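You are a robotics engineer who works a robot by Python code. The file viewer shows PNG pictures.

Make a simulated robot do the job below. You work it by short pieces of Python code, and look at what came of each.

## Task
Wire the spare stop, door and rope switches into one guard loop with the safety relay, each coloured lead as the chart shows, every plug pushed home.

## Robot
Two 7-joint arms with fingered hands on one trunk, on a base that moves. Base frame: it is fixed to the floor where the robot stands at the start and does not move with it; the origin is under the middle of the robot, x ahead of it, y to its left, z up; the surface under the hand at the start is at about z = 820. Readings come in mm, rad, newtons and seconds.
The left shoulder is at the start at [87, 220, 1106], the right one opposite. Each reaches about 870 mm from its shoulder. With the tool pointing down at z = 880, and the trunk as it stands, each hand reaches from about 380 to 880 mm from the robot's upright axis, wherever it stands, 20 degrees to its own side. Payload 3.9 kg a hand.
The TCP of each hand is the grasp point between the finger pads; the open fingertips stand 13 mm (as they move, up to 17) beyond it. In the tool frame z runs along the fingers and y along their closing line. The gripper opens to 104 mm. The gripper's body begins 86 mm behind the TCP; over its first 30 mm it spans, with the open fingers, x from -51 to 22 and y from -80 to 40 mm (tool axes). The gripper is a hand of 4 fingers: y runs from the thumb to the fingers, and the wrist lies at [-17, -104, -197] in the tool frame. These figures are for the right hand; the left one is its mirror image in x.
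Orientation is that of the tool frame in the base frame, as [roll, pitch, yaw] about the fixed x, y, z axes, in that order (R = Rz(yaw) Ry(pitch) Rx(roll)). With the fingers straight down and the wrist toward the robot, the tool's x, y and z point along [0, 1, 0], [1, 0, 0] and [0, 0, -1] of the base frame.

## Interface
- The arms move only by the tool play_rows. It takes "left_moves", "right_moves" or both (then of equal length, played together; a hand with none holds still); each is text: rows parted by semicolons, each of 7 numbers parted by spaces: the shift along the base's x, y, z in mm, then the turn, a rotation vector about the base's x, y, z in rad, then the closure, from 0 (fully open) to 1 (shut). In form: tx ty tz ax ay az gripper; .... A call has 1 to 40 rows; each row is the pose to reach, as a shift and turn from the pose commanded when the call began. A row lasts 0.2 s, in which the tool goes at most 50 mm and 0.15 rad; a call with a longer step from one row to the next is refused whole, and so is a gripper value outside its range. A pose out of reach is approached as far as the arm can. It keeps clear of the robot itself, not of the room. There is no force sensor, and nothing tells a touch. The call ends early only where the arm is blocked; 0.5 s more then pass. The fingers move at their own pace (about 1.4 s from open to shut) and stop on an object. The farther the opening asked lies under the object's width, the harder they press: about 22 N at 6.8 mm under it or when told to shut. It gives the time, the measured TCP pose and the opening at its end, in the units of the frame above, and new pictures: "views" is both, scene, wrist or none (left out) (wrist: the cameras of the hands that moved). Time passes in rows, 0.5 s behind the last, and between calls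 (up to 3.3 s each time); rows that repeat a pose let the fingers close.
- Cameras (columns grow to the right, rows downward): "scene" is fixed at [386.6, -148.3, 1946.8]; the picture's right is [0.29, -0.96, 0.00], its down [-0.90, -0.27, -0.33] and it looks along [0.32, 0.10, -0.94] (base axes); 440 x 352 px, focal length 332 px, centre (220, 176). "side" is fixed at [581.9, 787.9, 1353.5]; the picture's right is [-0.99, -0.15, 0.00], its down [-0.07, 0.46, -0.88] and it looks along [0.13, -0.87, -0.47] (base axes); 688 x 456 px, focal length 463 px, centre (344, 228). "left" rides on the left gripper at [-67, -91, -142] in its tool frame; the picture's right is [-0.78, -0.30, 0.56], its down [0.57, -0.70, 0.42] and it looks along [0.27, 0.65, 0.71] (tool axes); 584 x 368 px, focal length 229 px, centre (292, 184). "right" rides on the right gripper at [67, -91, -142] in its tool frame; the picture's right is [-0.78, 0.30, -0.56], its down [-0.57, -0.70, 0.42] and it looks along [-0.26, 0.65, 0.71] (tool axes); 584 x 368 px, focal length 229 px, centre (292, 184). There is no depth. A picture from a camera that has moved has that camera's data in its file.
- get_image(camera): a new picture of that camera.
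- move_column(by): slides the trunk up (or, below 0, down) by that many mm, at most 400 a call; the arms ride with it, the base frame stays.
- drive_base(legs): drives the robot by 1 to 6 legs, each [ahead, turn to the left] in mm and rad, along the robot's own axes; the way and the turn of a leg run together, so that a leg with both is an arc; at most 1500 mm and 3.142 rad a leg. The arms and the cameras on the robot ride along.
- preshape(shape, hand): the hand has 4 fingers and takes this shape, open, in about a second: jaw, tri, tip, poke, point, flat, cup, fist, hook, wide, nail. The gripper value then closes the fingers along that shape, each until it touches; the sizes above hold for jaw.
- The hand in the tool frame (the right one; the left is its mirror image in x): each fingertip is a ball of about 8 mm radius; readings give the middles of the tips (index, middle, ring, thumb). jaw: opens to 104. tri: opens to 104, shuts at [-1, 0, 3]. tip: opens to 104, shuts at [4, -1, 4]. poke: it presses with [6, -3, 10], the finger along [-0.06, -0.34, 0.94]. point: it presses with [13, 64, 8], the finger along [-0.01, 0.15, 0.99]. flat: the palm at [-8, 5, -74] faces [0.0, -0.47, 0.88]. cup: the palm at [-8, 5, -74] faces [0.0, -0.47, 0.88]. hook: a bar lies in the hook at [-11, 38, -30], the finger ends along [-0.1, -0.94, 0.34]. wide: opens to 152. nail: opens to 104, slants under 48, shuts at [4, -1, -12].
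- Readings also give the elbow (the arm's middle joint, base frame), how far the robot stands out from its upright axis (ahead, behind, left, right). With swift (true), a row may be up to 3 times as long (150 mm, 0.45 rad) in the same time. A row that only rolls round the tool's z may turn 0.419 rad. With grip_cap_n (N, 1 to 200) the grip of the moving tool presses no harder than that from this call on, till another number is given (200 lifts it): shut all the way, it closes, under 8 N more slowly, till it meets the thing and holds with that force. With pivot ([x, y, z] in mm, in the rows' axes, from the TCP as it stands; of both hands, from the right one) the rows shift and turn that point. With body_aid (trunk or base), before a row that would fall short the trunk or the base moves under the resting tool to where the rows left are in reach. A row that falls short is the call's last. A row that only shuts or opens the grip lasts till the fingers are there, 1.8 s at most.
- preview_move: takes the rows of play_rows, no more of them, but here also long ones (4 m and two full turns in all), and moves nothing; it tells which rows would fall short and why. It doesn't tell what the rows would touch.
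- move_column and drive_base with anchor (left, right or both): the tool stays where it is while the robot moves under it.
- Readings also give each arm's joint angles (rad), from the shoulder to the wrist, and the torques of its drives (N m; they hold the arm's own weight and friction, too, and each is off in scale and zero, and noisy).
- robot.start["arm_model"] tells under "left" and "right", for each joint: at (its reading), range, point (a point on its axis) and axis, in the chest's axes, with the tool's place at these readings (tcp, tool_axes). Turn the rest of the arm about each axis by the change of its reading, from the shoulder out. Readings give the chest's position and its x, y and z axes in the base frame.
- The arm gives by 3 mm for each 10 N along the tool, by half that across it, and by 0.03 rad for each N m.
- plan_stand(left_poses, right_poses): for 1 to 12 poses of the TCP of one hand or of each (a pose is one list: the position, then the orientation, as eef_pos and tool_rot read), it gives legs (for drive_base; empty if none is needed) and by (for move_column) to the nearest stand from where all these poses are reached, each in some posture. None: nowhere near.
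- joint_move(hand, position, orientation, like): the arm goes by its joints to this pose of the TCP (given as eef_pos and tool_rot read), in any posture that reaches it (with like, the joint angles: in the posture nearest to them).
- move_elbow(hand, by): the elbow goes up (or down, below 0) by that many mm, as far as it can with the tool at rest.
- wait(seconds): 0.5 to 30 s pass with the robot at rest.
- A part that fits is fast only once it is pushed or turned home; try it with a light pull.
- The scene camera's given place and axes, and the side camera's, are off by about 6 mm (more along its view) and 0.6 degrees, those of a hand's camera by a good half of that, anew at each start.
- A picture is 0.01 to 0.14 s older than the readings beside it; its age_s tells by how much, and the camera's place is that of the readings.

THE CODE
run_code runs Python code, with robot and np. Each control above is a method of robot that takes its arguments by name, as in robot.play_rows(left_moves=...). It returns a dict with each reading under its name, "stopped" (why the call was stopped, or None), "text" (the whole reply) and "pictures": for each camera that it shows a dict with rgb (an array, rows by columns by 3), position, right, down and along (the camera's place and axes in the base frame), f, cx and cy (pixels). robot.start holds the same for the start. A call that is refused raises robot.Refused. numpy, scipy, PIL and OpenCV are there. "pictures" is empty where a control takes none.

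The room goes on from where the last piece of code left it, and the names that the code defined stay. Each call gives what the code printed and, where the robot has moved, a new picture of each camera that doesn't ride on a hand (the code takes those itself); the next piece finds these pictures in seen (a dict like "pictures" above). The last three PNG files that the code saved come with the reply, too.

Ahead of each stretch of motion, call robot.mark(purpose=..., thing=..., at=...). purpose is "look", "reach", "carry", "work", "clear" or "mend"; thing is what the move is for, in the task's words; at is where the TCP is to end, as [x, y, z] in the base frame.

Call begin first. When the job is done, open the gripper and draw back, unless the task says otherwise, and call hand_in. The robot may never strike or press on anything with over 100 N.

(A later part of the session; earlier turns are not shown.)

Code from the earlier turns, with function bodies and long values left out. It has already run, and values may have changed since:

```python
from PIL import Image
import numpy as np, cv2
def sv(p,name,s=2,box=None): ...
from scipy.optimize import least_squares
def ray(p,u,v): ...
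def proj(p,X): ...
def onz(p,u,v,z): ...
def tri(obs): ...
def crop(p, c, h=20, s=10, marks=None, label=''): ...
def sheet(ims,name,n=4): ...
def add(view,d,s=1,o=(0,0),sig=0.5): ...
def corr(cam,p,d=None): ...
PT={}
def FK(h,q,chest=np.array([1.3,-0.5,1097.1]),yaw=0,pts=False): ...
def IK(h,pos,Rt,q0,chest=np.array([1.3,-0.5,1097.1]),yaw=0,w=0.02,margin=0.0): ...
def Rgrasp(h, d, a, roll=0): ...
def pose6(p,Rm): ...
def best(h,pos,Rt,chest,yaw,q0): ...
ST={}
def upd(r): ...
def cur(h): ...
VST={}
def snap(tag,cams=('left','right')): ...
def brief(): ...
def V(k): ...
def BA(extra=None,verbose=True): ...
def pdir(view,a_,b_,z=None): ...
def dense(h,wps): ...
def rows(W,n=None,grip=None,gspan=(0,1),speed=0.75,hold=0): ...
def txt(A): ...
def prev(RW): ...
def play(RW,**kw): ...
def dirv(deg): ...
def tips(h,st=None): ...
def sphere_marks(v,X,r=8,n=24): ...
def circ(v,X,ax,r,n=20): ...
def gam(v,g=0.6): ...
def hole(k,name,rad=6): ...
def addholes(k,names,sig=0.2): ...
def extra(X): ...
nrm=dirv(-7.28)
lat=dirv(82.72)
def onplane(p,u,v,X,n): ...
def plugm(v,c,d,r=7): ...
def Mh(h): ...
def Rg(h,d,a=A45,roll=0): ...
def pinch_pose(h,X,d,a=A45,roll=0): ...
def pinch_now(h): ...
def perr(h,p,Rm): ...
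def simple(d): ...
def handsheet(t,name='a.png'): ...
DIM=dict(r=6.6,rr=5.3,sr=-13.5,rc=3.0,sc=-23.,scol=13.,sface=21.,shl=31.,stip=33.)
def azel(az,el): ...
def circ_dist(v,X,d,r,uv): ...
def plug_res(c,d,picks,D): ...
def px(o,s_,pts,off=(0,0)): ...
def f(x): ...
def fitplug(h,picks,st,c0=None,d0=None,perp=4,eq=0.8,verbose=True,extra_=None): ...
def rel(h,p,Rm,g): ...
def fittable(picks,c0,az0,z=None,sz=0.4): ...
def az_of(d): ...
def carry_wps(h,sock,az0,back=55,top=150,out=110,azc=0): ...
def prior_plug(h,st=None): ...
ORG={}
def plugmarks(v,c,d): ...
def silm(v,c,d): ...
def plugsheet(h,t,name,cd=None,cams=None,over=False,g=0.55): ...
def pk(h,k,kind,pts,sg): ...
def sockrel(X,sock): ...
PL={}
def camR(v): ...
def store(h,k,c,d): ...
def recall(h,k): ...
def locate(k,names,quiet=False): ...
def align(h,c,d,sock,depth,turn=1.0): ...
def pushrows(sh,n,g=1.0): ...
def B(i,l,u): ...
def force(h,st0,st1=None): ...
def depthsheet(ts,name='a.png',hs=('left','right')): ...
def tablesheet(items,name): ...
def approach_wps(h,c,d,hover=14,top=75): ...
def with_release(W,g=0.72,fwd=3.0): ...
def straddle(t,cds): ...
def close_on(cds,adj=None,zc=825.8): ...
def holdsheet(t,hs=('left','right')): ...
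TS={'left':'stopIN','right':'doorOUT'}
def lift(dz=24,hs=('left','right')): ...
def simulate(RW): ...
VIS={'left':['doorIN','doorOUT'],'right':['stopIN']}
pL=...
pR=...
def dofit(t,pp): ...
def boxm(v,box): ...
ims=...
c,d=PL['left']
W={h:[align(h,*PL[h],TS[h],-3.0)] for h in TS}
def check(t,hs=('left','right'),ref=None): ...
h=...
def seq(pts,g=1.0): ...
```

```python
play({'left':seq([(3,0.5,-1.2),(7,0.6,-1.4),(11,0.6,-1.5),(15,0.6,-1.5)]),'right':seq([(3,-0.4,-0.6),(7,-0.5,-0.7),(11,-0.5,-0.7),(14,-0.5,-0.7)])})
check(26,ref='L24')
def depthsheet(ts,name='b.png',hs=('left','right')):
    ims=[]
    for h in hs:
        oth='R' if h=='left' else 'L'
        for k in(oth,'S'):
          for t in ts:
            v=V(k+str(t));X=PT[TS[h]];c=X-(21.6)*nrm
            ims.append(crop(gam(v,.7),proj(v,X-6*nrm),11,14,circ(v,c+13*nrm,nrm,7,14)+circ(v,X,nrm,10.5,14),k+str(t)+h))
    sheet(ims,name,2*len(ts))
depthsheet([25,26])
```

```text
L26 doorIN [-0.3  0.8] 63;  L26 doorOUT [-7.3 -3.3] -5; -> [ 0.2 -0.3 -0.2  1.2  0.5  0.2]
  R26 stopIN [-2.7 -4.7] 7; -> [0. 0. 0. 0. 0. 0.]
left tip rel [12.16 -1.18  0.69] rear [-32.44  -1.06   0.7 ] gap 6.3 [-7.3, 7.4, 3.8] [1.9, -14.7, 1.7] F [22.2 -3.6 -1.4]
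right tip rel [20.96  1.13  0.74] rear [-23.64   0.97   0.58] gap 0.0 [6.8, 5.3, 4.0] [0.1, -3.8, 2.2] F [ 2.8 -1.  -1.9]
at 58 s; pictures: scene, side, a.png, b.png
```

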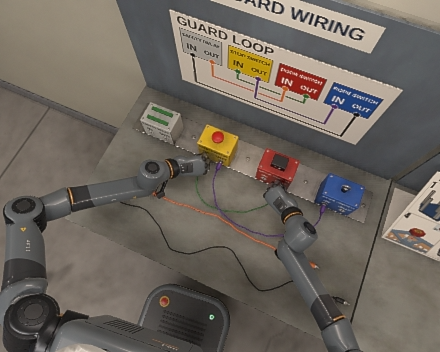

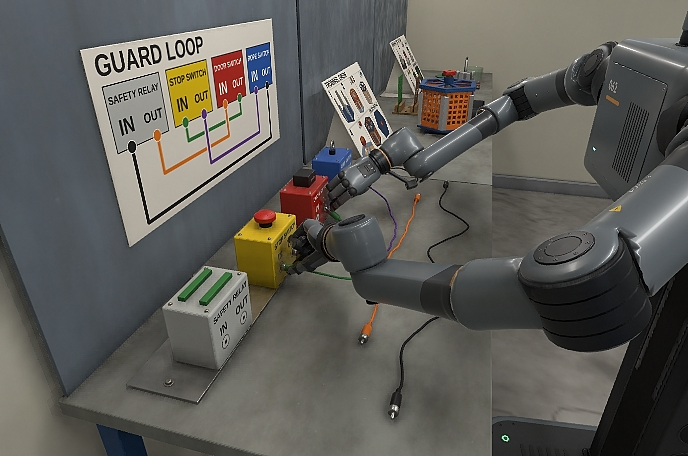

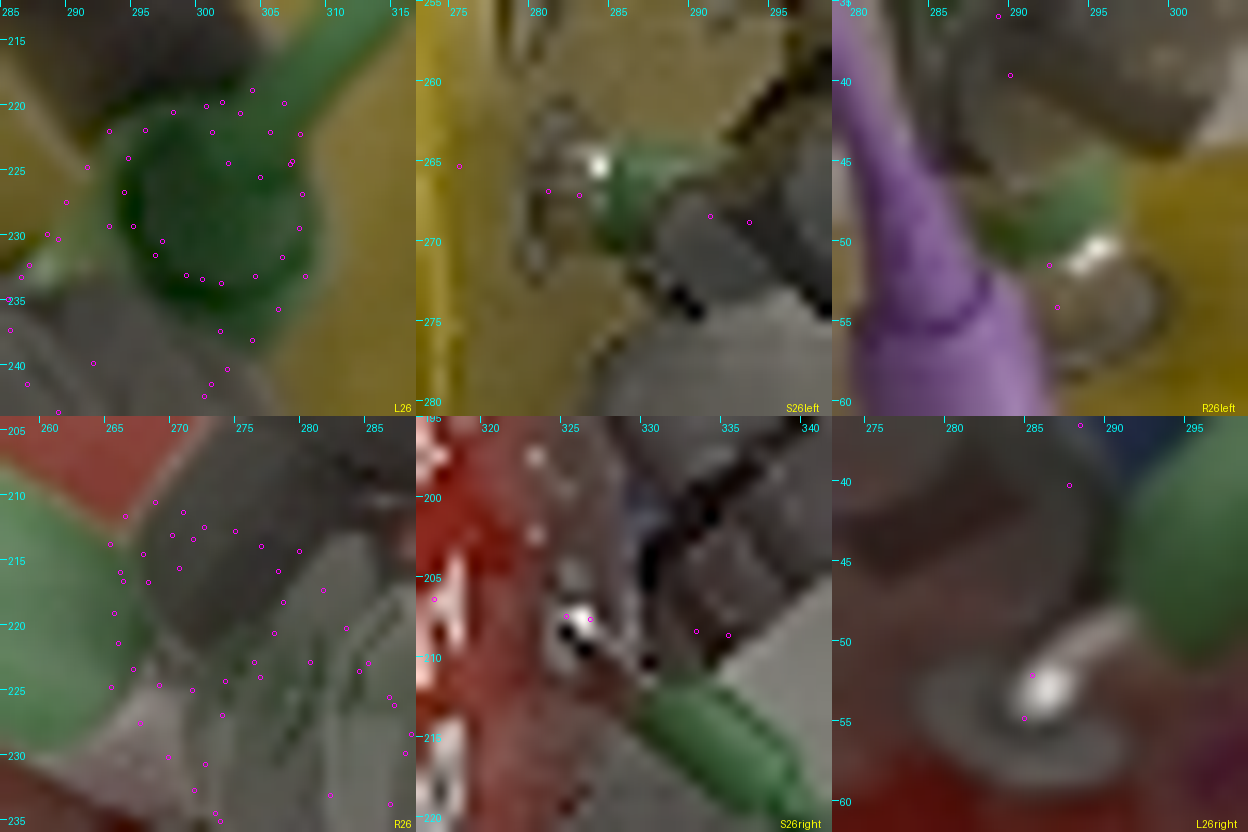

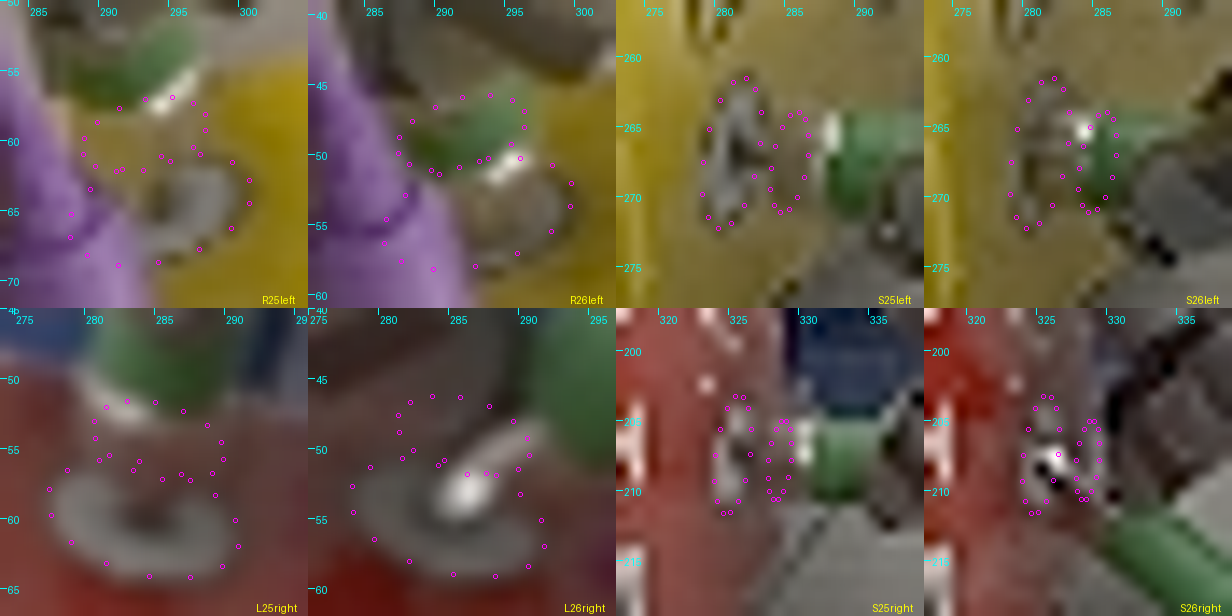

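```python
snap(26,('left','right','side','scene'));brief()
X=PT['doorOUT']
def gsheet(items,name,n=2,W_=640):
    ims=[]
    for j,(key,k,X,hh,cd) in enumerate(items):
        v=V(k);uv=proj(v,X);sc_=W_//(2*hh)
        ORG[(key,k)]=((int(round(uv[0]))-hh,int(round(uv[1]))-hh),sc_,((j%n)*W_,(j//n)*W_))
        im=crop(gam(v,.65),uv,hh,sc_,plugmarks(v,*cd) if cd else None,k+' '+key);c_=Image.new('RGB',(W_,W_));c_.paste(im,(0,0));ims.append(c_)
    sheet(ims,name,n)
Xm=X+B(-25,0,-17)
gsheet([('right','R26',Xm,40,None),('right','L26',Xm,32,None),('right','S26',Xm,20,None),('right','C26',Xm,20,None)],'a.png')
```

```text
left [790.8, 50.9, 868.4] [2.851, -0.727, 0.332] gap 6.3 tips [-7.3, 7.4, 3.8] [1.9, -14.7, 1.7] 
   q [0.923, 0.93, -1.396, 1.58, -0.192, -0.106, 0.648] elbow [423.3, 401.6, 1099.3] tq [22.9, 6.17, 12.93, -1.18, -0.35, -1.78, -0.55]
right [761.2, -227.0, 869.6] [2.852, 0.721, 2.592] gap 0.0 tips [6.8, 5.3, 4.0] [0.1, -3.8, 2.2] 
   q [0.433, 1.182, -0.913, 1.838, 0.328, -0.18, 0.002] elbow [308.6, -475.3, 1082.3] tq [13.5, 8.48, 7.22, 2.97, -0.47, 0.14, -0.03]
t 58.3 base [127.8, -2.9, -0.005] chest [125.6, 0.6, 1186.9]
at 58 s; pictures: a.png
```

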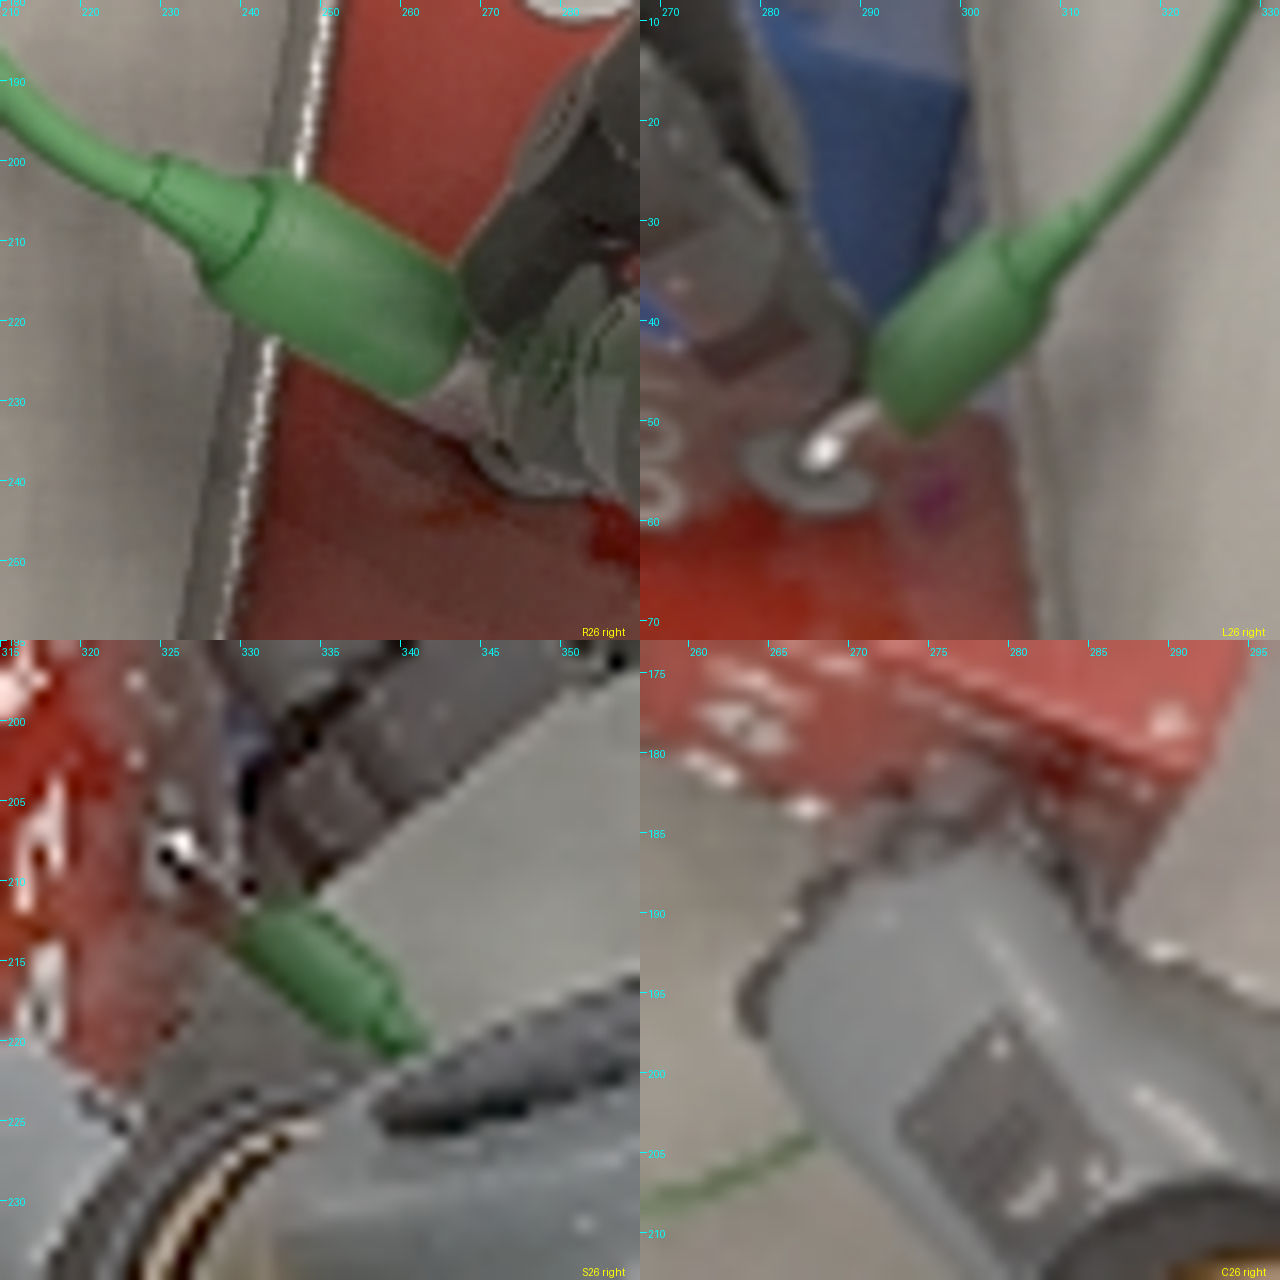

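```python
h='right'
def fitfree(picks,c0,d0):
    f=lambda x: np.array(plug_res(x[:3],azel(x[3],x[4]),picks,DIM))
    s=least_squares(f,np.r_[c0,np.arctan2(d0[1],d0[0]),np.arcsin(d0[2])],loss='soft_l1');c=s.x[:3];d=azel(*s.x[3:])
    print('c',c,'az,el',np.degrees(s.x[3:]),'cost',round(s.cost,1),s.fun.round(1));return c,d
pp=[pk(h,'R26','ring',[(262,185),(268,215),(250,250),(215,275)],.7),pk(h,'R26','cone',[(163,157),(158,195)],.7),pk(h,'R26','sil',[(310,183),(450,262),(215,305),(400,400)],.4),pk(h,'R26','col',[(472,320),(455,365),(420,398)],.5),
pk(h,'L26','sil',[(975,238),(885,325),(1050,315),(940,425)],.4),pk(h,'L26','col',[(890,420),(925,435)],.5),pk(h,'L26','ring',[(1012,275)],.7),pk(h,'S26','sil',[(320,910),(395,985),(240,960),(340,1045)],.5)]
cF,dF=fitfree(pp,Xm,azel(np.radians(-7),np.radians(36)))
print('tip',sockrel(cF+DIM['stip']*dF,'doorOUT'),'centre',sockrel(cF,'doorOUT'),'pinch',sockrel(pinch_now('right'),'doorOUT'),[sockrel(t,'doorOUT') for t in tips('right')])
gsheet([('right','R26',Xm,40,(cF,dF)),('right','L26',Xm,32,(cF,dF))],'a.png')
```

```text
c [ 756.08 -220.36  843.  ] az,el [-14.19  31.35] cost 4.5 [-0.7  0.6  0.6 -0.3  0.2  0.5  0.9  1.5  0.8  0.7 -1.  -0.2  0.3 -0.4  0.4 -0.4  0.3 -0.5 -0.4  0.4 -0.1 -1.7 -0.3  0.5]
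tip [1.58 0.6  0.24] centre [-25.21   3.85 -16.2 ] pinch [-19.81  -1.57   4.89] [array([-20.  ,   5.05,   4.16]), array([-18.67,  -5.67,   7.93])]
at 58 s; pictures: a.png
```

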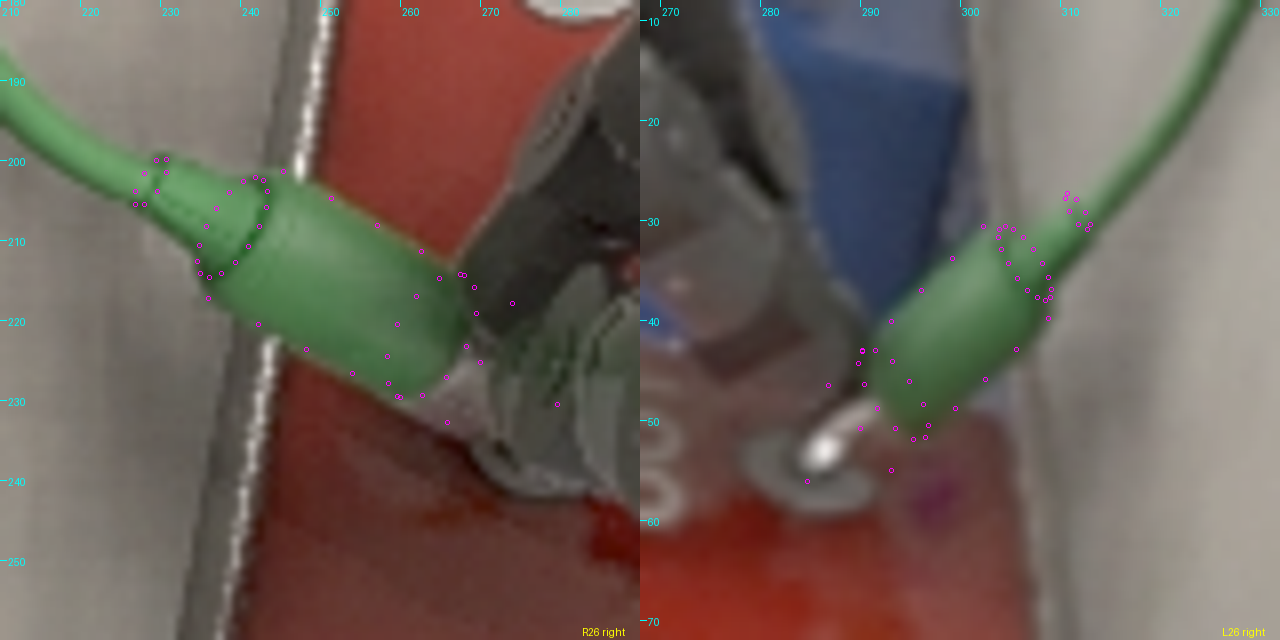

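```python
gP=cF-3*dF
pr,Rr=pinch_pose('right',gP+B(0,0,-0.5),dirv(-15.5));e=np.array(rel('right',pr,Rr,0.72));print(e)
A=np.array([[*B(-1,0,1),0,0,0,0.85],[*B(-2,0.5,1),0,0,0,0.72],np.r_[e[:6]*[.6,.6,.2,.5,.5,.5],.72],np.r_[e[:6]*[.9,.9,.6,.9,.9,.9],.72],e])
robot.mark(purpose='mend',thing='green lead: grip the slipped plug at door switch OUT anew',at=[float(v) for v in pr])
play({'right':A,'left':seq([(-4,0,0),(-9,0,0),(-13,0,0),(-15.6,0,0),(-15.6,0,0)])})
VIS={'left':['doorIN'],'right':[]}
snap(27,('left','right','side','scene'));brief();locate('L27',VIS['left']);print(perr('right',pr,Rr),[sockrel(t,'doorOUT') for t in tips('right')],force('left',VST['L24']))
gsheet([('right','R27',Xm,40,(cF,dF)),('right','L27',Xm,32,(cF,dF))],'a.png');depthsheet([26,27],hs=('left',))
```

```text
[ -7.29   6.71 -23.14  -0.01  -0.02  -0.07   0.72]
left [787.1, 53.6, 868.3] [2.852, -0.737, 0.339] gap 5.2 tips [-7.0, 8.5, 4.5] [4.9, -13.3, 2.5] 
   q [0.895, 0.949, -1.374, 1.613, -0.211, -0.124, 0.641] elbow [414.1, 409.0, 1094.3] tq [15.99, 5.13, 7.73, 4.15, -0.33, 0.64, 0.15]
right [755.3, -219.3, 844.9] [2.849, 0.735, 2.53] gap 31.0 tips [8.2, 23.0, 4.2] [0.3, -24.4, 3.0] 
   q [0.291, 1.049, -0.791, 1.833, 0.173, -0.264, 0.01] elbow [289.4, -459.6, 1041.1] tq [13.06, 6.99, 6.89, 4.69, -0.7, 0.75, 0.14]
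t 60.5 base [127.8, -2.9, -0.005] chest [130.7, 0.4, 1187.9]
  L27 doorIN [-0.6  0.6] 59; -> [ 0.3 -0.3 -0.1  0.9  0.9  0.4]
(array([ 1.39,  0.99, -1.56]), array([4.8, 4.9, 7.3])) [array([-22.23,  29.01, -17.87]), array([-30.91, -18.1 , -21.86])] [-2.8 -0.6  1.1]
at 60 s; pictures: scene, side, a.png, b.png
```

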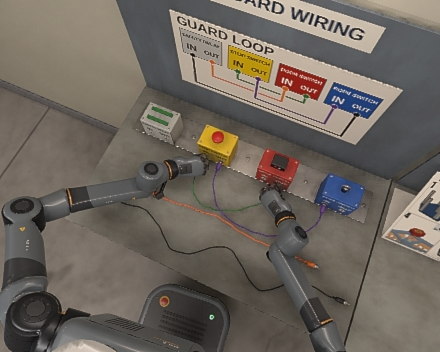

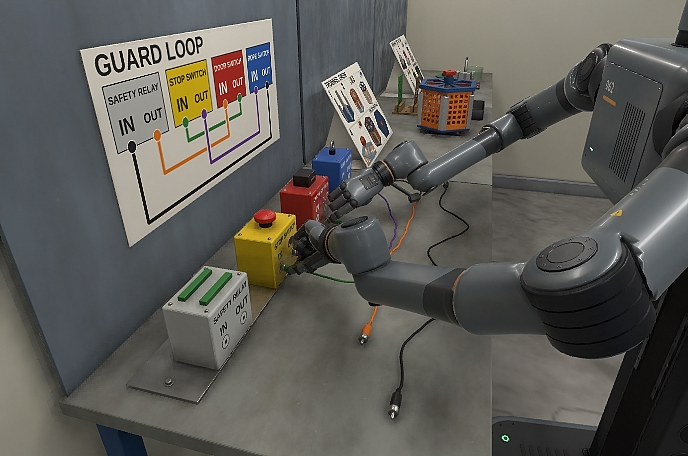

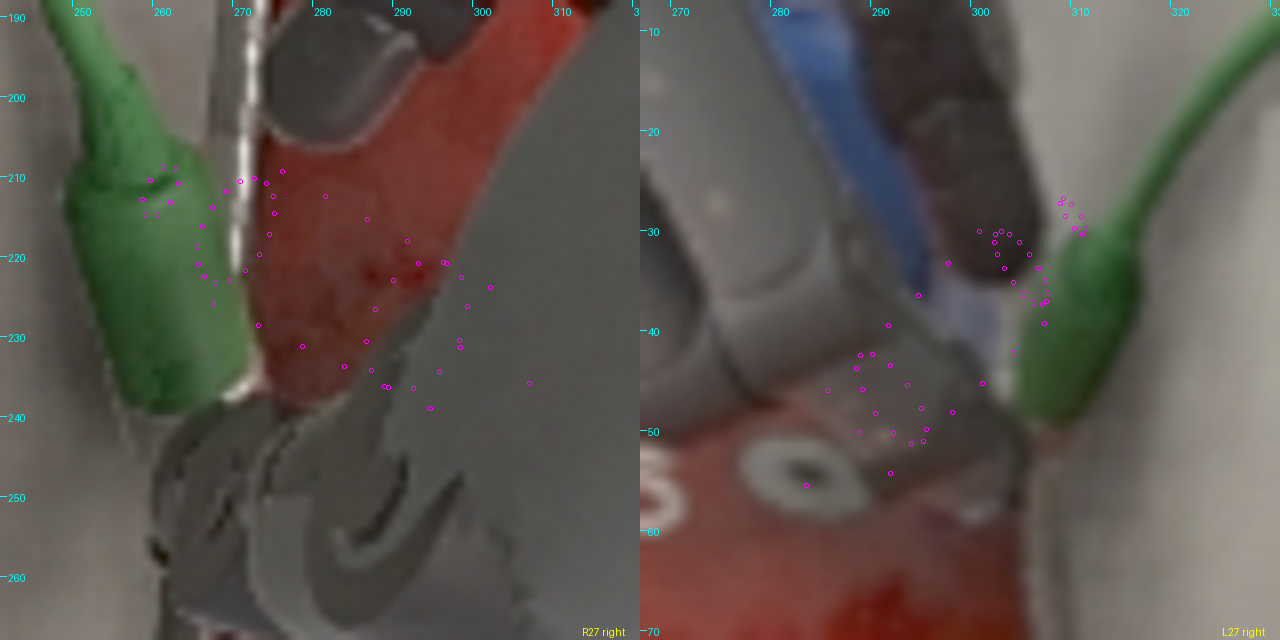

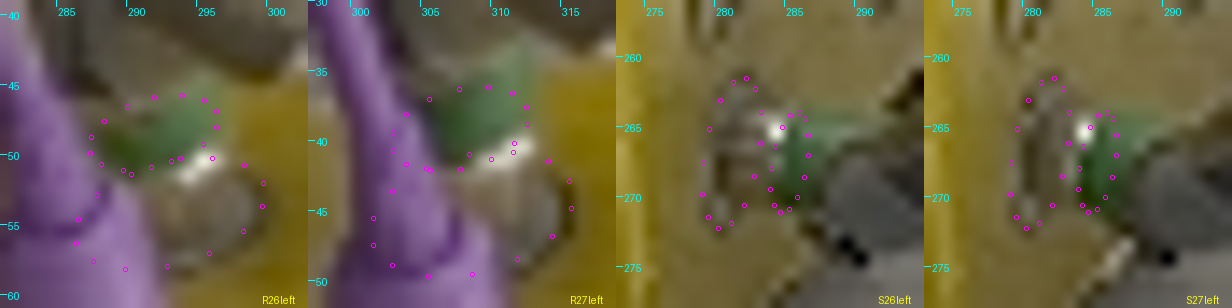

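```python
h='right'
pp=[pk(h,'R27','ring',[(85,180),(120,195),(160,188),(180,170)],.7),pk(h,'R27','sil',[(68,220),(120,400),(210,185),(258,355)],.4),pk(h,'R27','col',[(255,365),(225,392),(160,415)],.5),
pk(h,'L27','sil',[(1040,280),(1015,390),(1140,310),(1085,400)],.5),pk(h,'L27','col',[(1020,405),(1060,425)],.5)]
cF,dF=fitfree(pp,PT['doorOUT']+B(-35,4,-32),azel(np.radians(-14),np.radians(3)))
print('tip',sockrel(cF+DIM['stip']*dF,'doorOUT'),'centre',sockrel(cF,'doorOUT'),'pinch',sockrel(pinch_now('right'),'doorOUT'))
gsheet([('right','R27',cF,40,(cF,dF)),('right','L27',cF,32,(cF,dF)),('right','S27',cF,32,(cF,dF)),('right','C27',cF,32,(cF,dF))],'a.png')
```

```text
c [ 751.35 -219.64  826.88] az,el [-38.14  -0.33] cost 7.4 [-1.4 -0.3  0.6  0.3  0.3  0.6 -0.6  1.4  1.  -0.9  0.3 -0.3 -4.3  0.3 -1.7 -0.5 -0. ]
tip [ -2.87 -12.24 -32.51] centre [-30.     3.97 -32.33] pinch [-26.53   5.33 -19.82]
at 60 s; pictures: a.png
```

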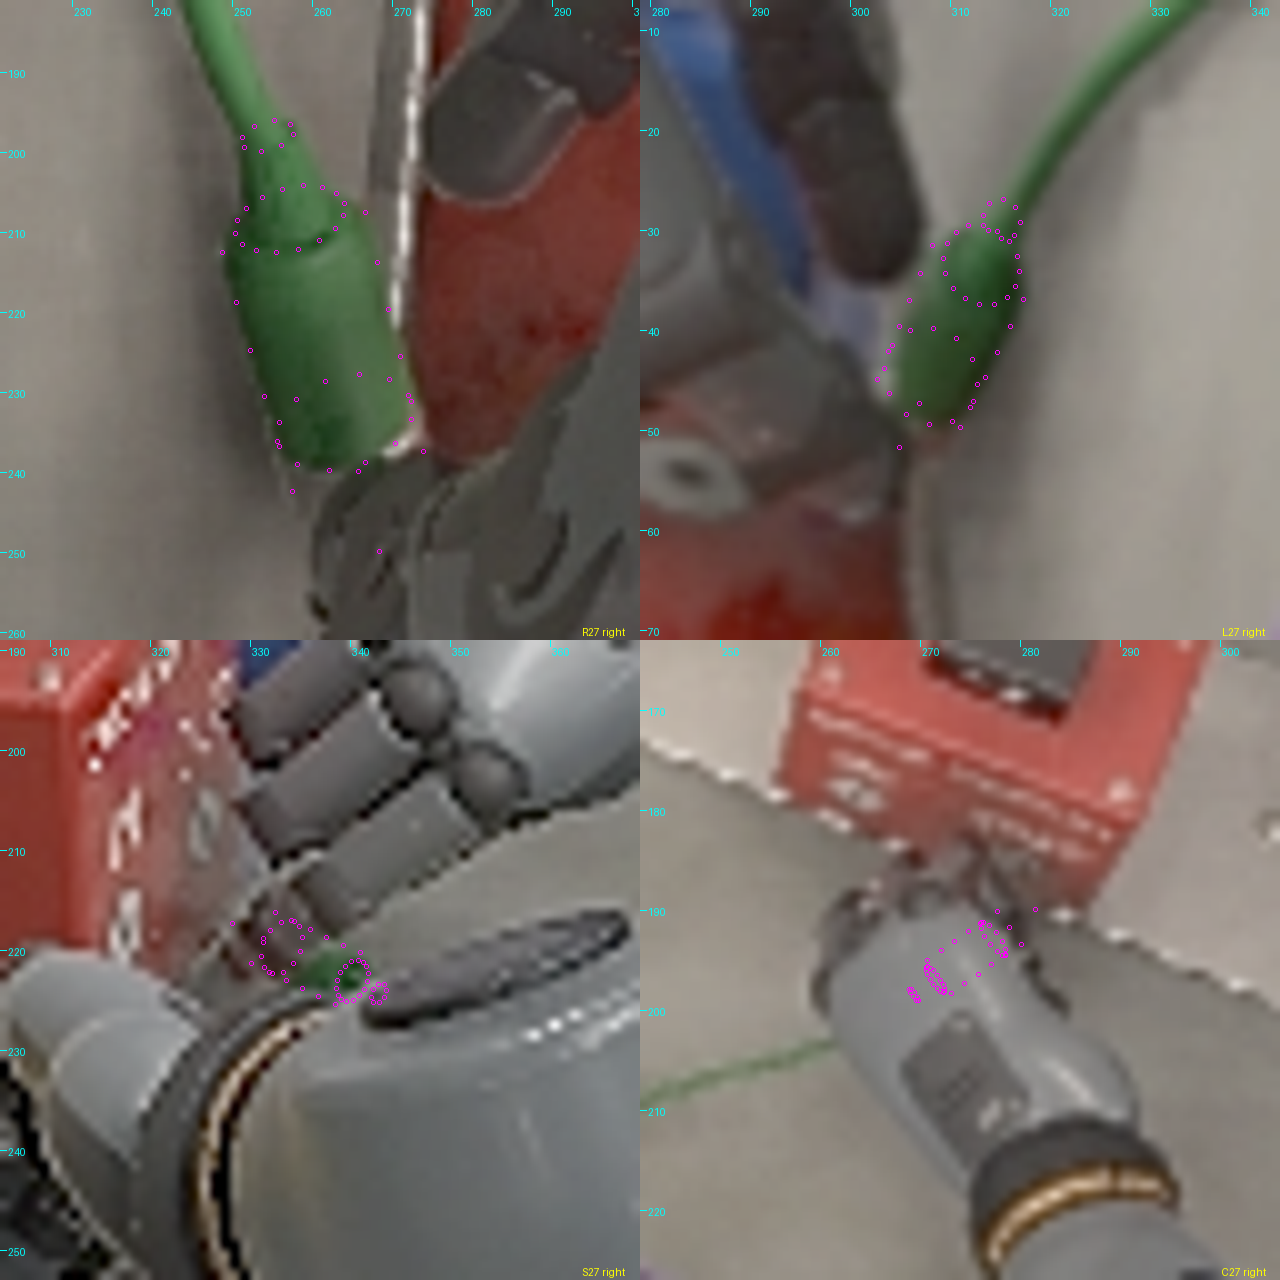

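```python
ROLL={'left':np.radians(3.5),'right':np.radians(-3.5)}
g=cF-4.5*dF;g[2]=827.0;dr=dirv(-38)
pr,Rr=pinch_pose('right',g,dr,roll=ROLL['right']);e=np.array(rel('right',pr,Rr,0.78));print(e)
A=np.array([np.r_[e[:6]*[.3,.3,0,.25,.25,.25],.72],np.r_[e[:6]*[.7,.7,.15,.58,.58,.58],.73],np.r_[e[:6]*[.95,.95,.5,.88,.88,.88],.75],e])
play({'right':A,'left':seq([(1.5,0,0),(3,0,0),(3,0,0),(3,0,0)])})
snap(28,('left','right'));brief();print(perr('right',pr,Rr),tips('right'))
straddle(28,{'right':(cF,dF)})
```

```text
[ -7.21   2.08 -12.37  -0.06   0.02  -0.4    0.78]
left [788.1, 53.7, 867.5] [2.848, -0.736, 0.335] gap 5.2 tips [-8.4, 8.8, 3.8] [1.1, -14.1, 3.1] 
   q [0.899, 0.944, -1.375, 1.604, -0.208, -0.115, 0.639] elbow [417.6, 407.3, 1095.1] tq [15.31, 6.03, 8.23, 2.66, -0.26, 0.0, 0.04]
right [747.1, -218.4, 835.3] [2.935, 0.765, 2.184] gap 22.4 tips [7.5, 17.0, 3.2] [0.3, -18.7, 2.9] 
   q [0.185, 0.707, -0.661, 1.833, -0.223, -0.757, 0.166] elbow [276.2, -395.8, 962.5] tq [11.15, 4.08, 4.69, 5.84, -0.64, 0.32, 0.21]
t 61.8 base [127.9, -2.9, -0.005] chest [130.9, -0.5, 1187.7]
(array([-0.99, -1.18,  2.77]), array([-5.4,  0.8, -4.8])) (array([ 757.99, -203.82,  830.36]), array([ 735.15, -232.19,  830.28]))
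at 62 s; pictures: scene, side, a.png
```

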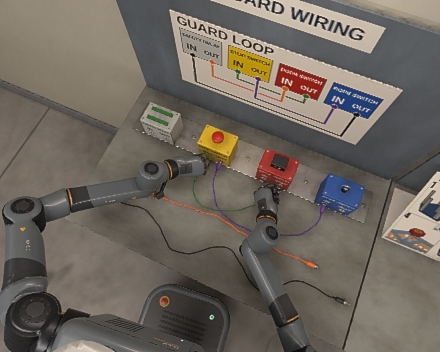

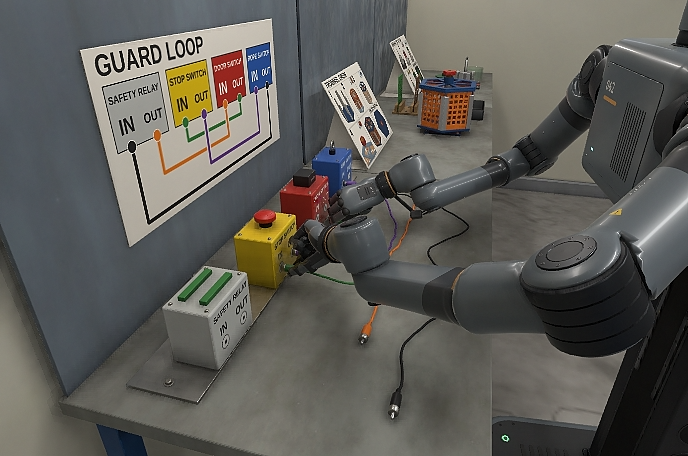

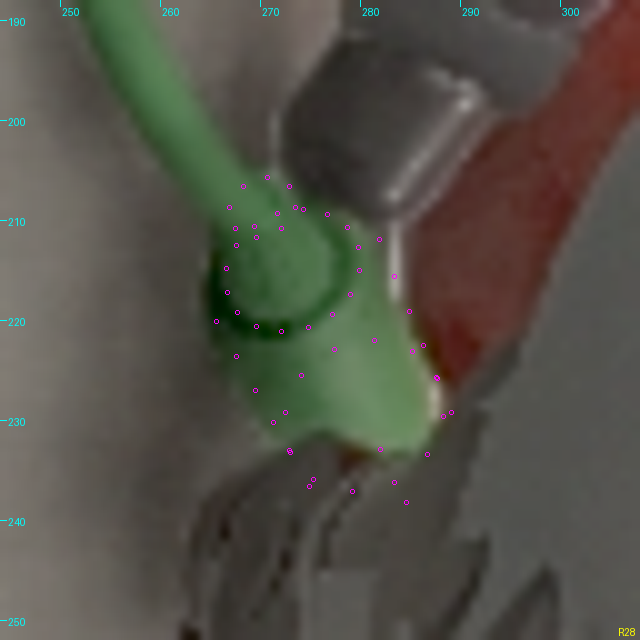

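```python
sh=dirv(52)*1.0+dr*0.8+[0,0,-3]
play({'right':np.array([[*sh,0,0,0,0.81],[*sh,0,0,0,1]])},grip_cap_n=6)
snap(29,('right',));brief();holdsheet(29,('right',))
```

```text
left [788.3, 54.8, 868.4] [2.846, -0.736, 0.339] gap 5.1 tips [-6.9, 7.7, 4.0] [2.3, -12.6, 3.0] 
   q [0.897, 0.944, -1.374, 1.602, -0.208, -0.115, 0.639] elbow [416.5, 406.0, 1094.6] tq [15.64, 6.58, 7.73, 2.95, -0.23, -0.08, 0.06]
right [749.5, -216.1, 834.7] [2.922, 0.768, 2.181] gap 18.2 tips [8.4, 14.1, 3.4] [0.4, -12.4, 2.0] 
   q [0.183, 0.698, -0.66, 1.824, -0.236, -0.744, 0.169] elbow [277.4, -392.9, 961.9] tq [6.78, 4.35, 3.66, 3.87, 0.22, -0.51, 0.1]
t 62.7 base [127.9, -2.9, -0.005] chest [130.6, -0.1, 1187.7]
right tips [ 758.02 -202.98  828.69] [ 741.63 -225.2   831.08] dist 27.7 gap 18.2
at 63 s; pictures: scene, side, a.png
```

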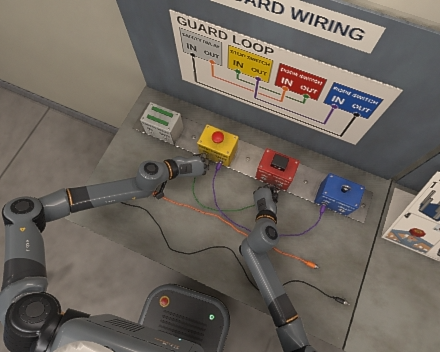

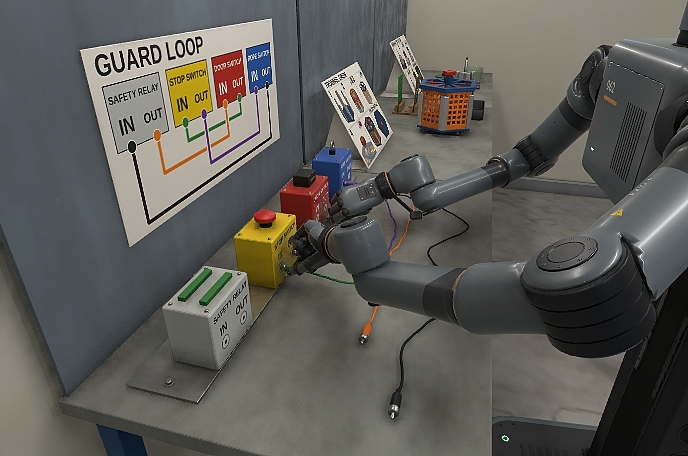

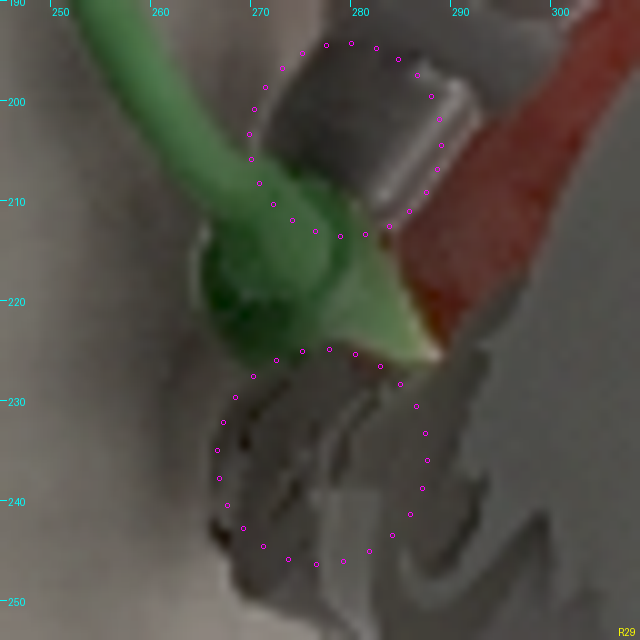

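```python
robot.mark(purpose='carry',thing='green lead to door switch OUT',at=[float(v) for v in PT['doorOUT']-nrm*50])
play({'right':seq([(0,0,7),(-5,0,15),(-12,0,23)])})
W={'right':[pinch_pose('right',PT['doorOUT']+B(-50,0,2),dirv(-7.28-4.5))]}
play(rows(W,n=6),grip_cap_n=200);snap(30,('left','right','side','scene'));brief()
VIS={'left':['doorIN','doorOUT'],'right':['stopIN']}
locate('L30',VIS['left']);print(perr('right',*W['right'][-1]))
plugsheet('right',30,'a.png');crop(gam(V('R30'),.7),(310,285),64,5,boxm(V('R30'),'door')+[proj(V('R30'),PT['p3'])]).save('b.png')
```

```text
left [789.2, 54.0, 868.3] [2.85, -0.735, 0.335] gap 5.9 tips [-7.9, 8.5, 3.7] [1.4, -14.2, 3.0] 
   q [0.899, 0.946, -1.375, 1.606, -0.208, -0.117, 0.639] elbow [416.5, 406.6, 1097.9] tq [16.72, 7.02, 7.99, 2.9, -0.24, -0.19, 0.05]
right [732.9, -221.9, 866.7] [2.845, 0.742, 2.582] gap 13.6 tips [7.9, 11.5, 3.6] [0.2, -12.6, 1.8] 
   q [0.243, 1.154, -0.757, 1.948, 0.264, -0.239, -0.054] elbow [272.6, -478.6, 1063.8] tq [12.98, 7.76, 7.09, 5.26, -0.54, 0.93, 0.18]
t 66.0 base [127.9, -2.9, -0.005] chest [131.1, -0.6, 1187.6]
  L30 doorIN [-0.4  1. ] 69;  L30 doorOUT [-0.2  1. ] 32; -> [ 0.2 -0.5 -0.2  1.7  0.5  0.2]
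(array([ 1.55, -0.33, -0.02]), array([ 3.3, -2.3, -2.9]))
at 66 s; pictures: scene, side, a.png, b.png
```

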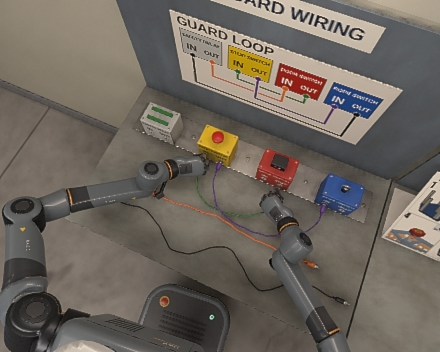

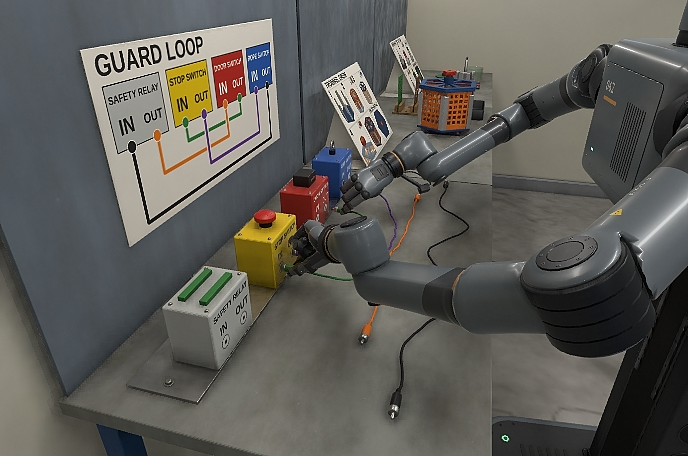

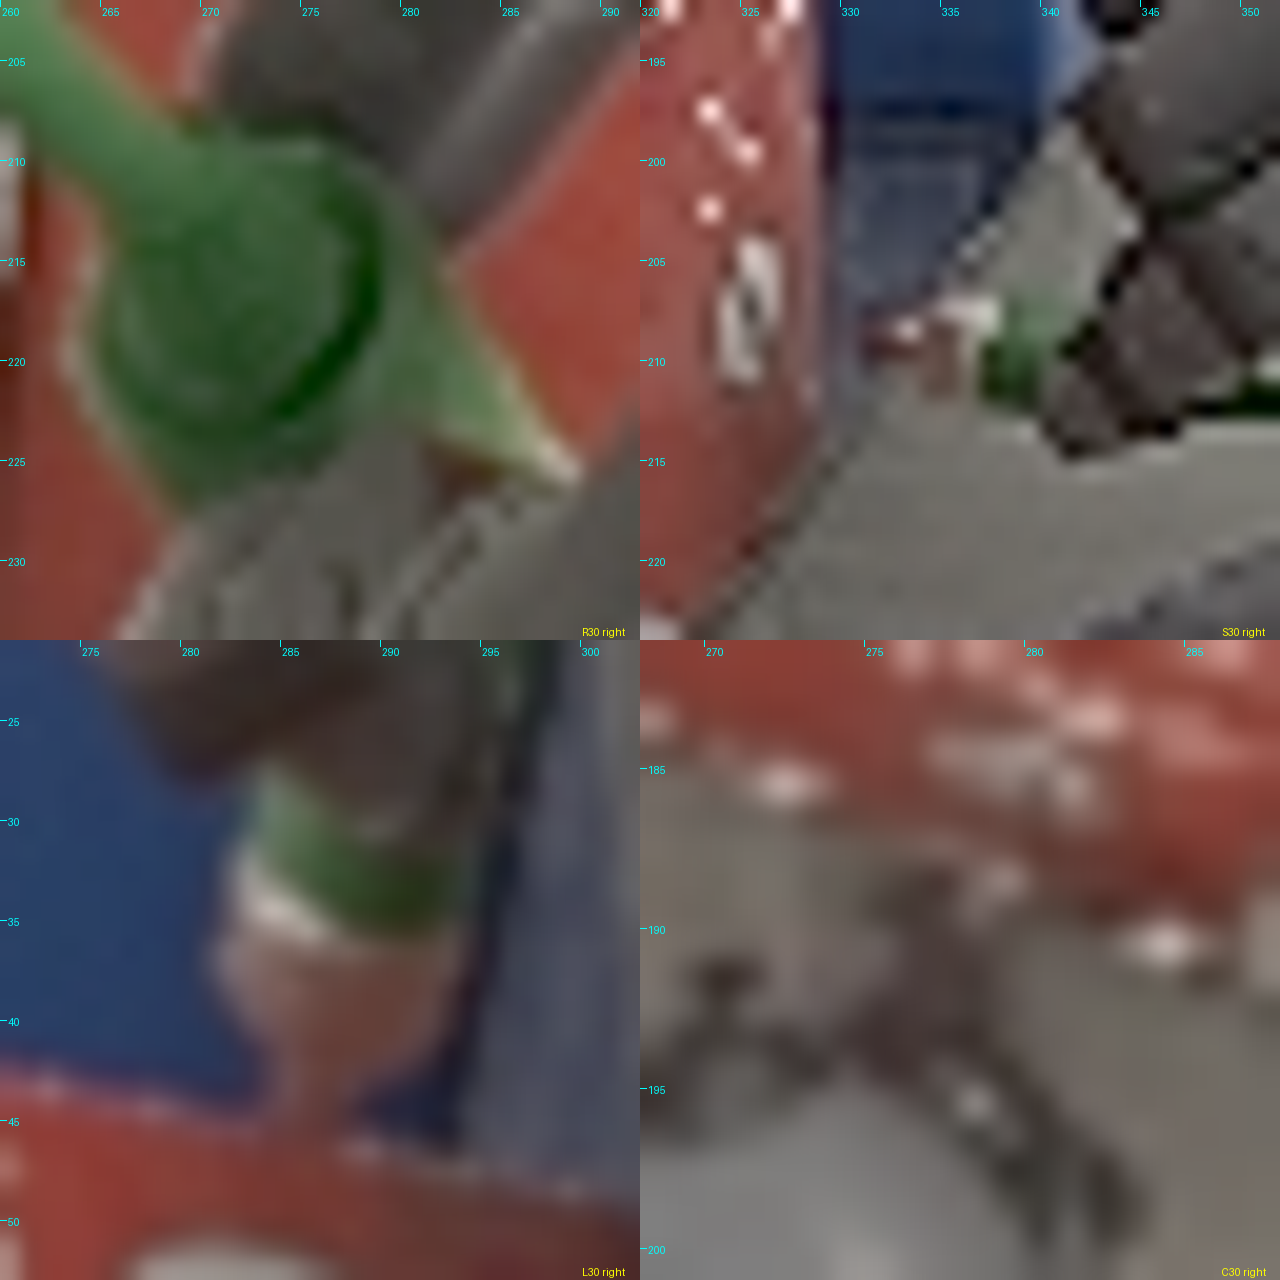

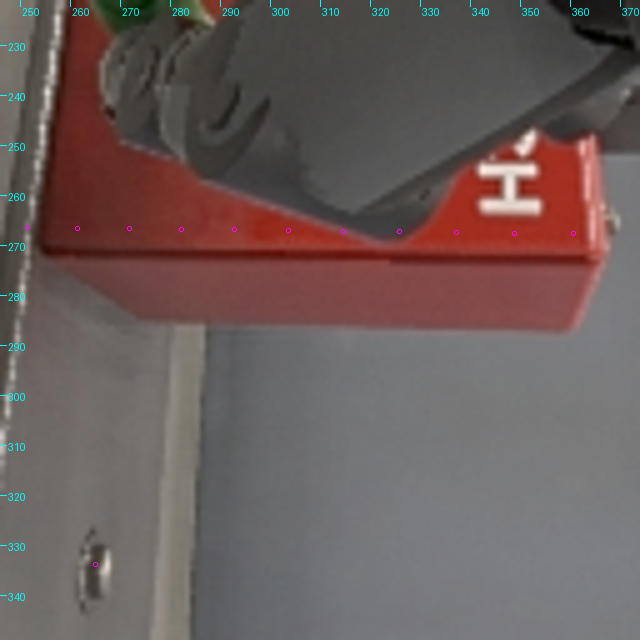

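```python
h='right'
pR=[pk(h,'R30','ring',[(365,290),(340,365),(285,410),(200,425),(125,400),(100,330),(350,205)],.4),pk(h,'R30','sil',[(75,385),(125,450),(180,510),(440,270),(490,355),(545,430)],.35),
pk(h,'S30','sil',[(1020,298),(1000,410)],.5),pk(h,'S30','stip',[(862,338)],.6),
pk(h,'L30','sil',[(250,810),(215,940),(475,880),(450,1020)],.35),pk(h,'L30','col',[(270,885),(330,930),(410,940)],.5),pk(h,'L30','stip',[(305,1135)],.6)]
dofit(30,{'right':pR});plugsheet('right',30,'a.png',PL['right'],over=True)
```

```text
right c [ 736.33 -221.7   857.58] az,el [-6.29  1.87] +- [1.26 0.77] tip [ 767.73 -225.16  858.62] +- [0.4  0.92 0.54]
   pinch at s -4.2 off axis [-0.13  0.17  4.49] cost 11.7 / 29 perp 4.2 res [-0.4  0.3  0.2  0.1  1.6  0.7  0.8 -0.6  0.  -0.2  0.2 -0.4  0.3 -0.3  0.2 -1.2 -0.8  2.8  4.2  1.3  2.4  0.4  0.7  0.2 -0.2  1.5 -0.1  0.7 -0. ]
  tip rel socket (in, left, up) [-13.05   0.57  -0.59] rear [-57.62  -0.2   -2.05]
at 66 s; pictures: a.png
```

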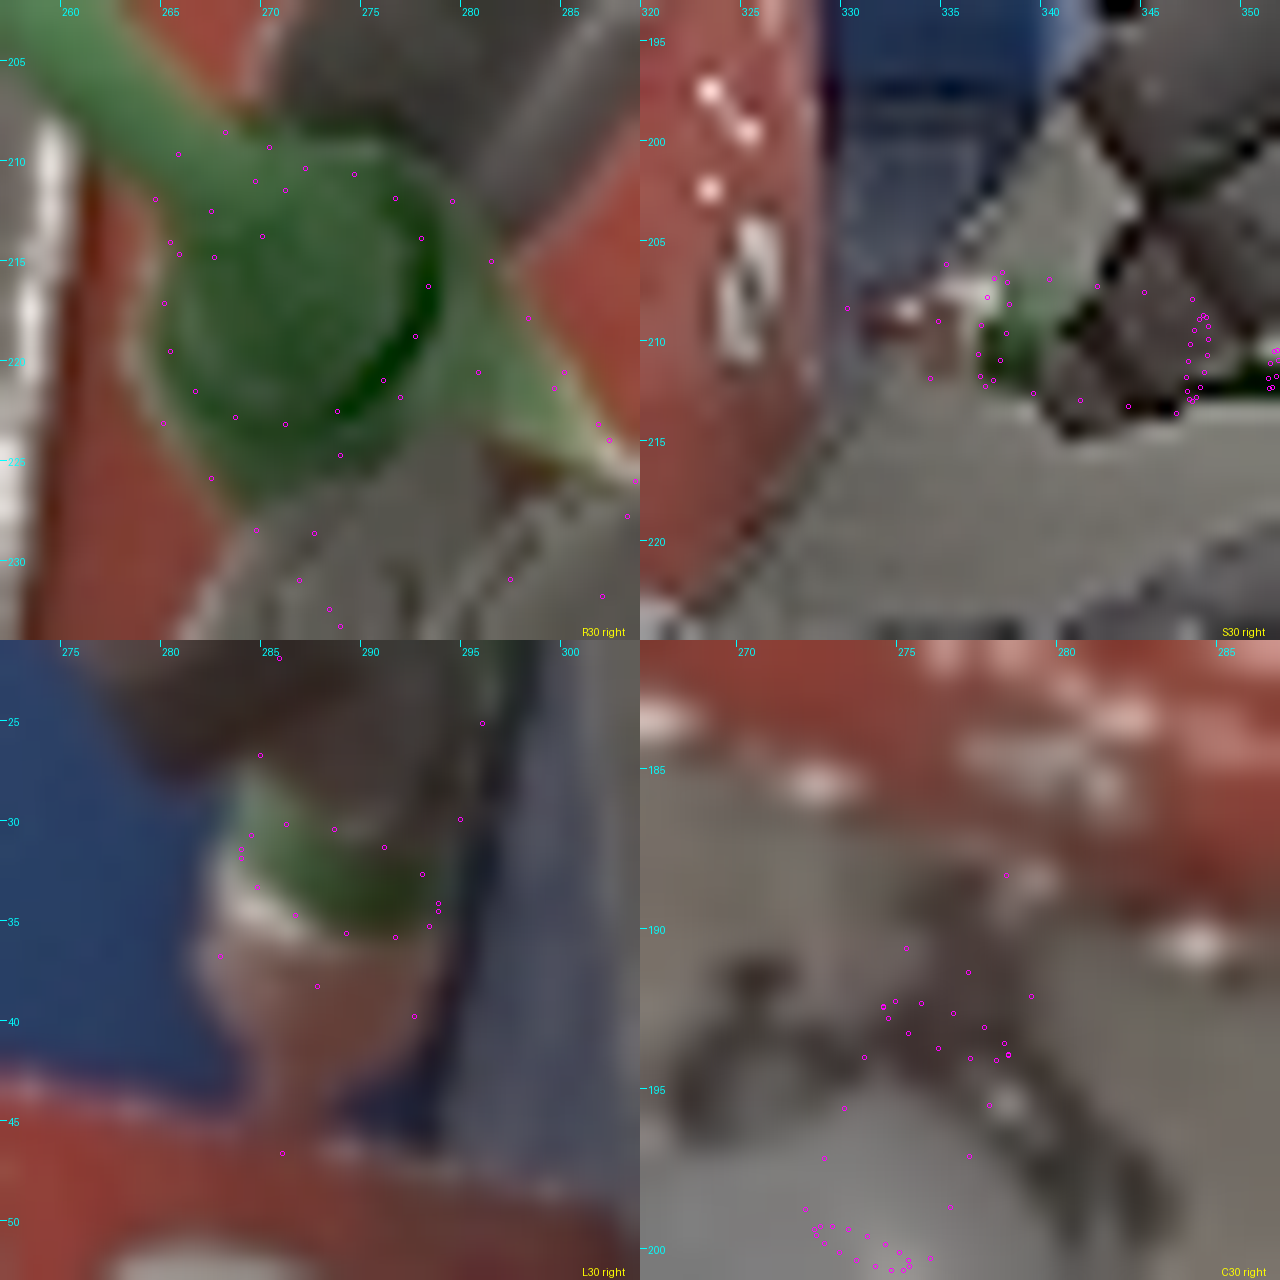

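```python
W={'right':[align('right',*PL['right'],'doorOUT',-3.0)]}
play(rows(W,n=3));check(31,('right',));print(perr('right',*W['right'][-1]))
```

```text
L31 doorIN [-0.4  0.9] 60;  L31 doorOUT [-0.2  0.4] 17; -> [ 0.2 -0.4 -0.2  1.5  0.6  0.3]
  R31 stopIN [-3.4 -5. ] 5; -> [0. 0. 0. 0. 0. 0.]
right tip rel [-3.51  1.59  1.62] rear [-48.11   1.74   1.65] gap 13.5 [7.5, 12.6, 2.5] [0.2, -12.6, 1.8] F 
(array([-1.44, -0.03,  0.47]), array([-1.4,  1.4, -4.7]))
at 67 s; pictures: scene, side, a.png
```

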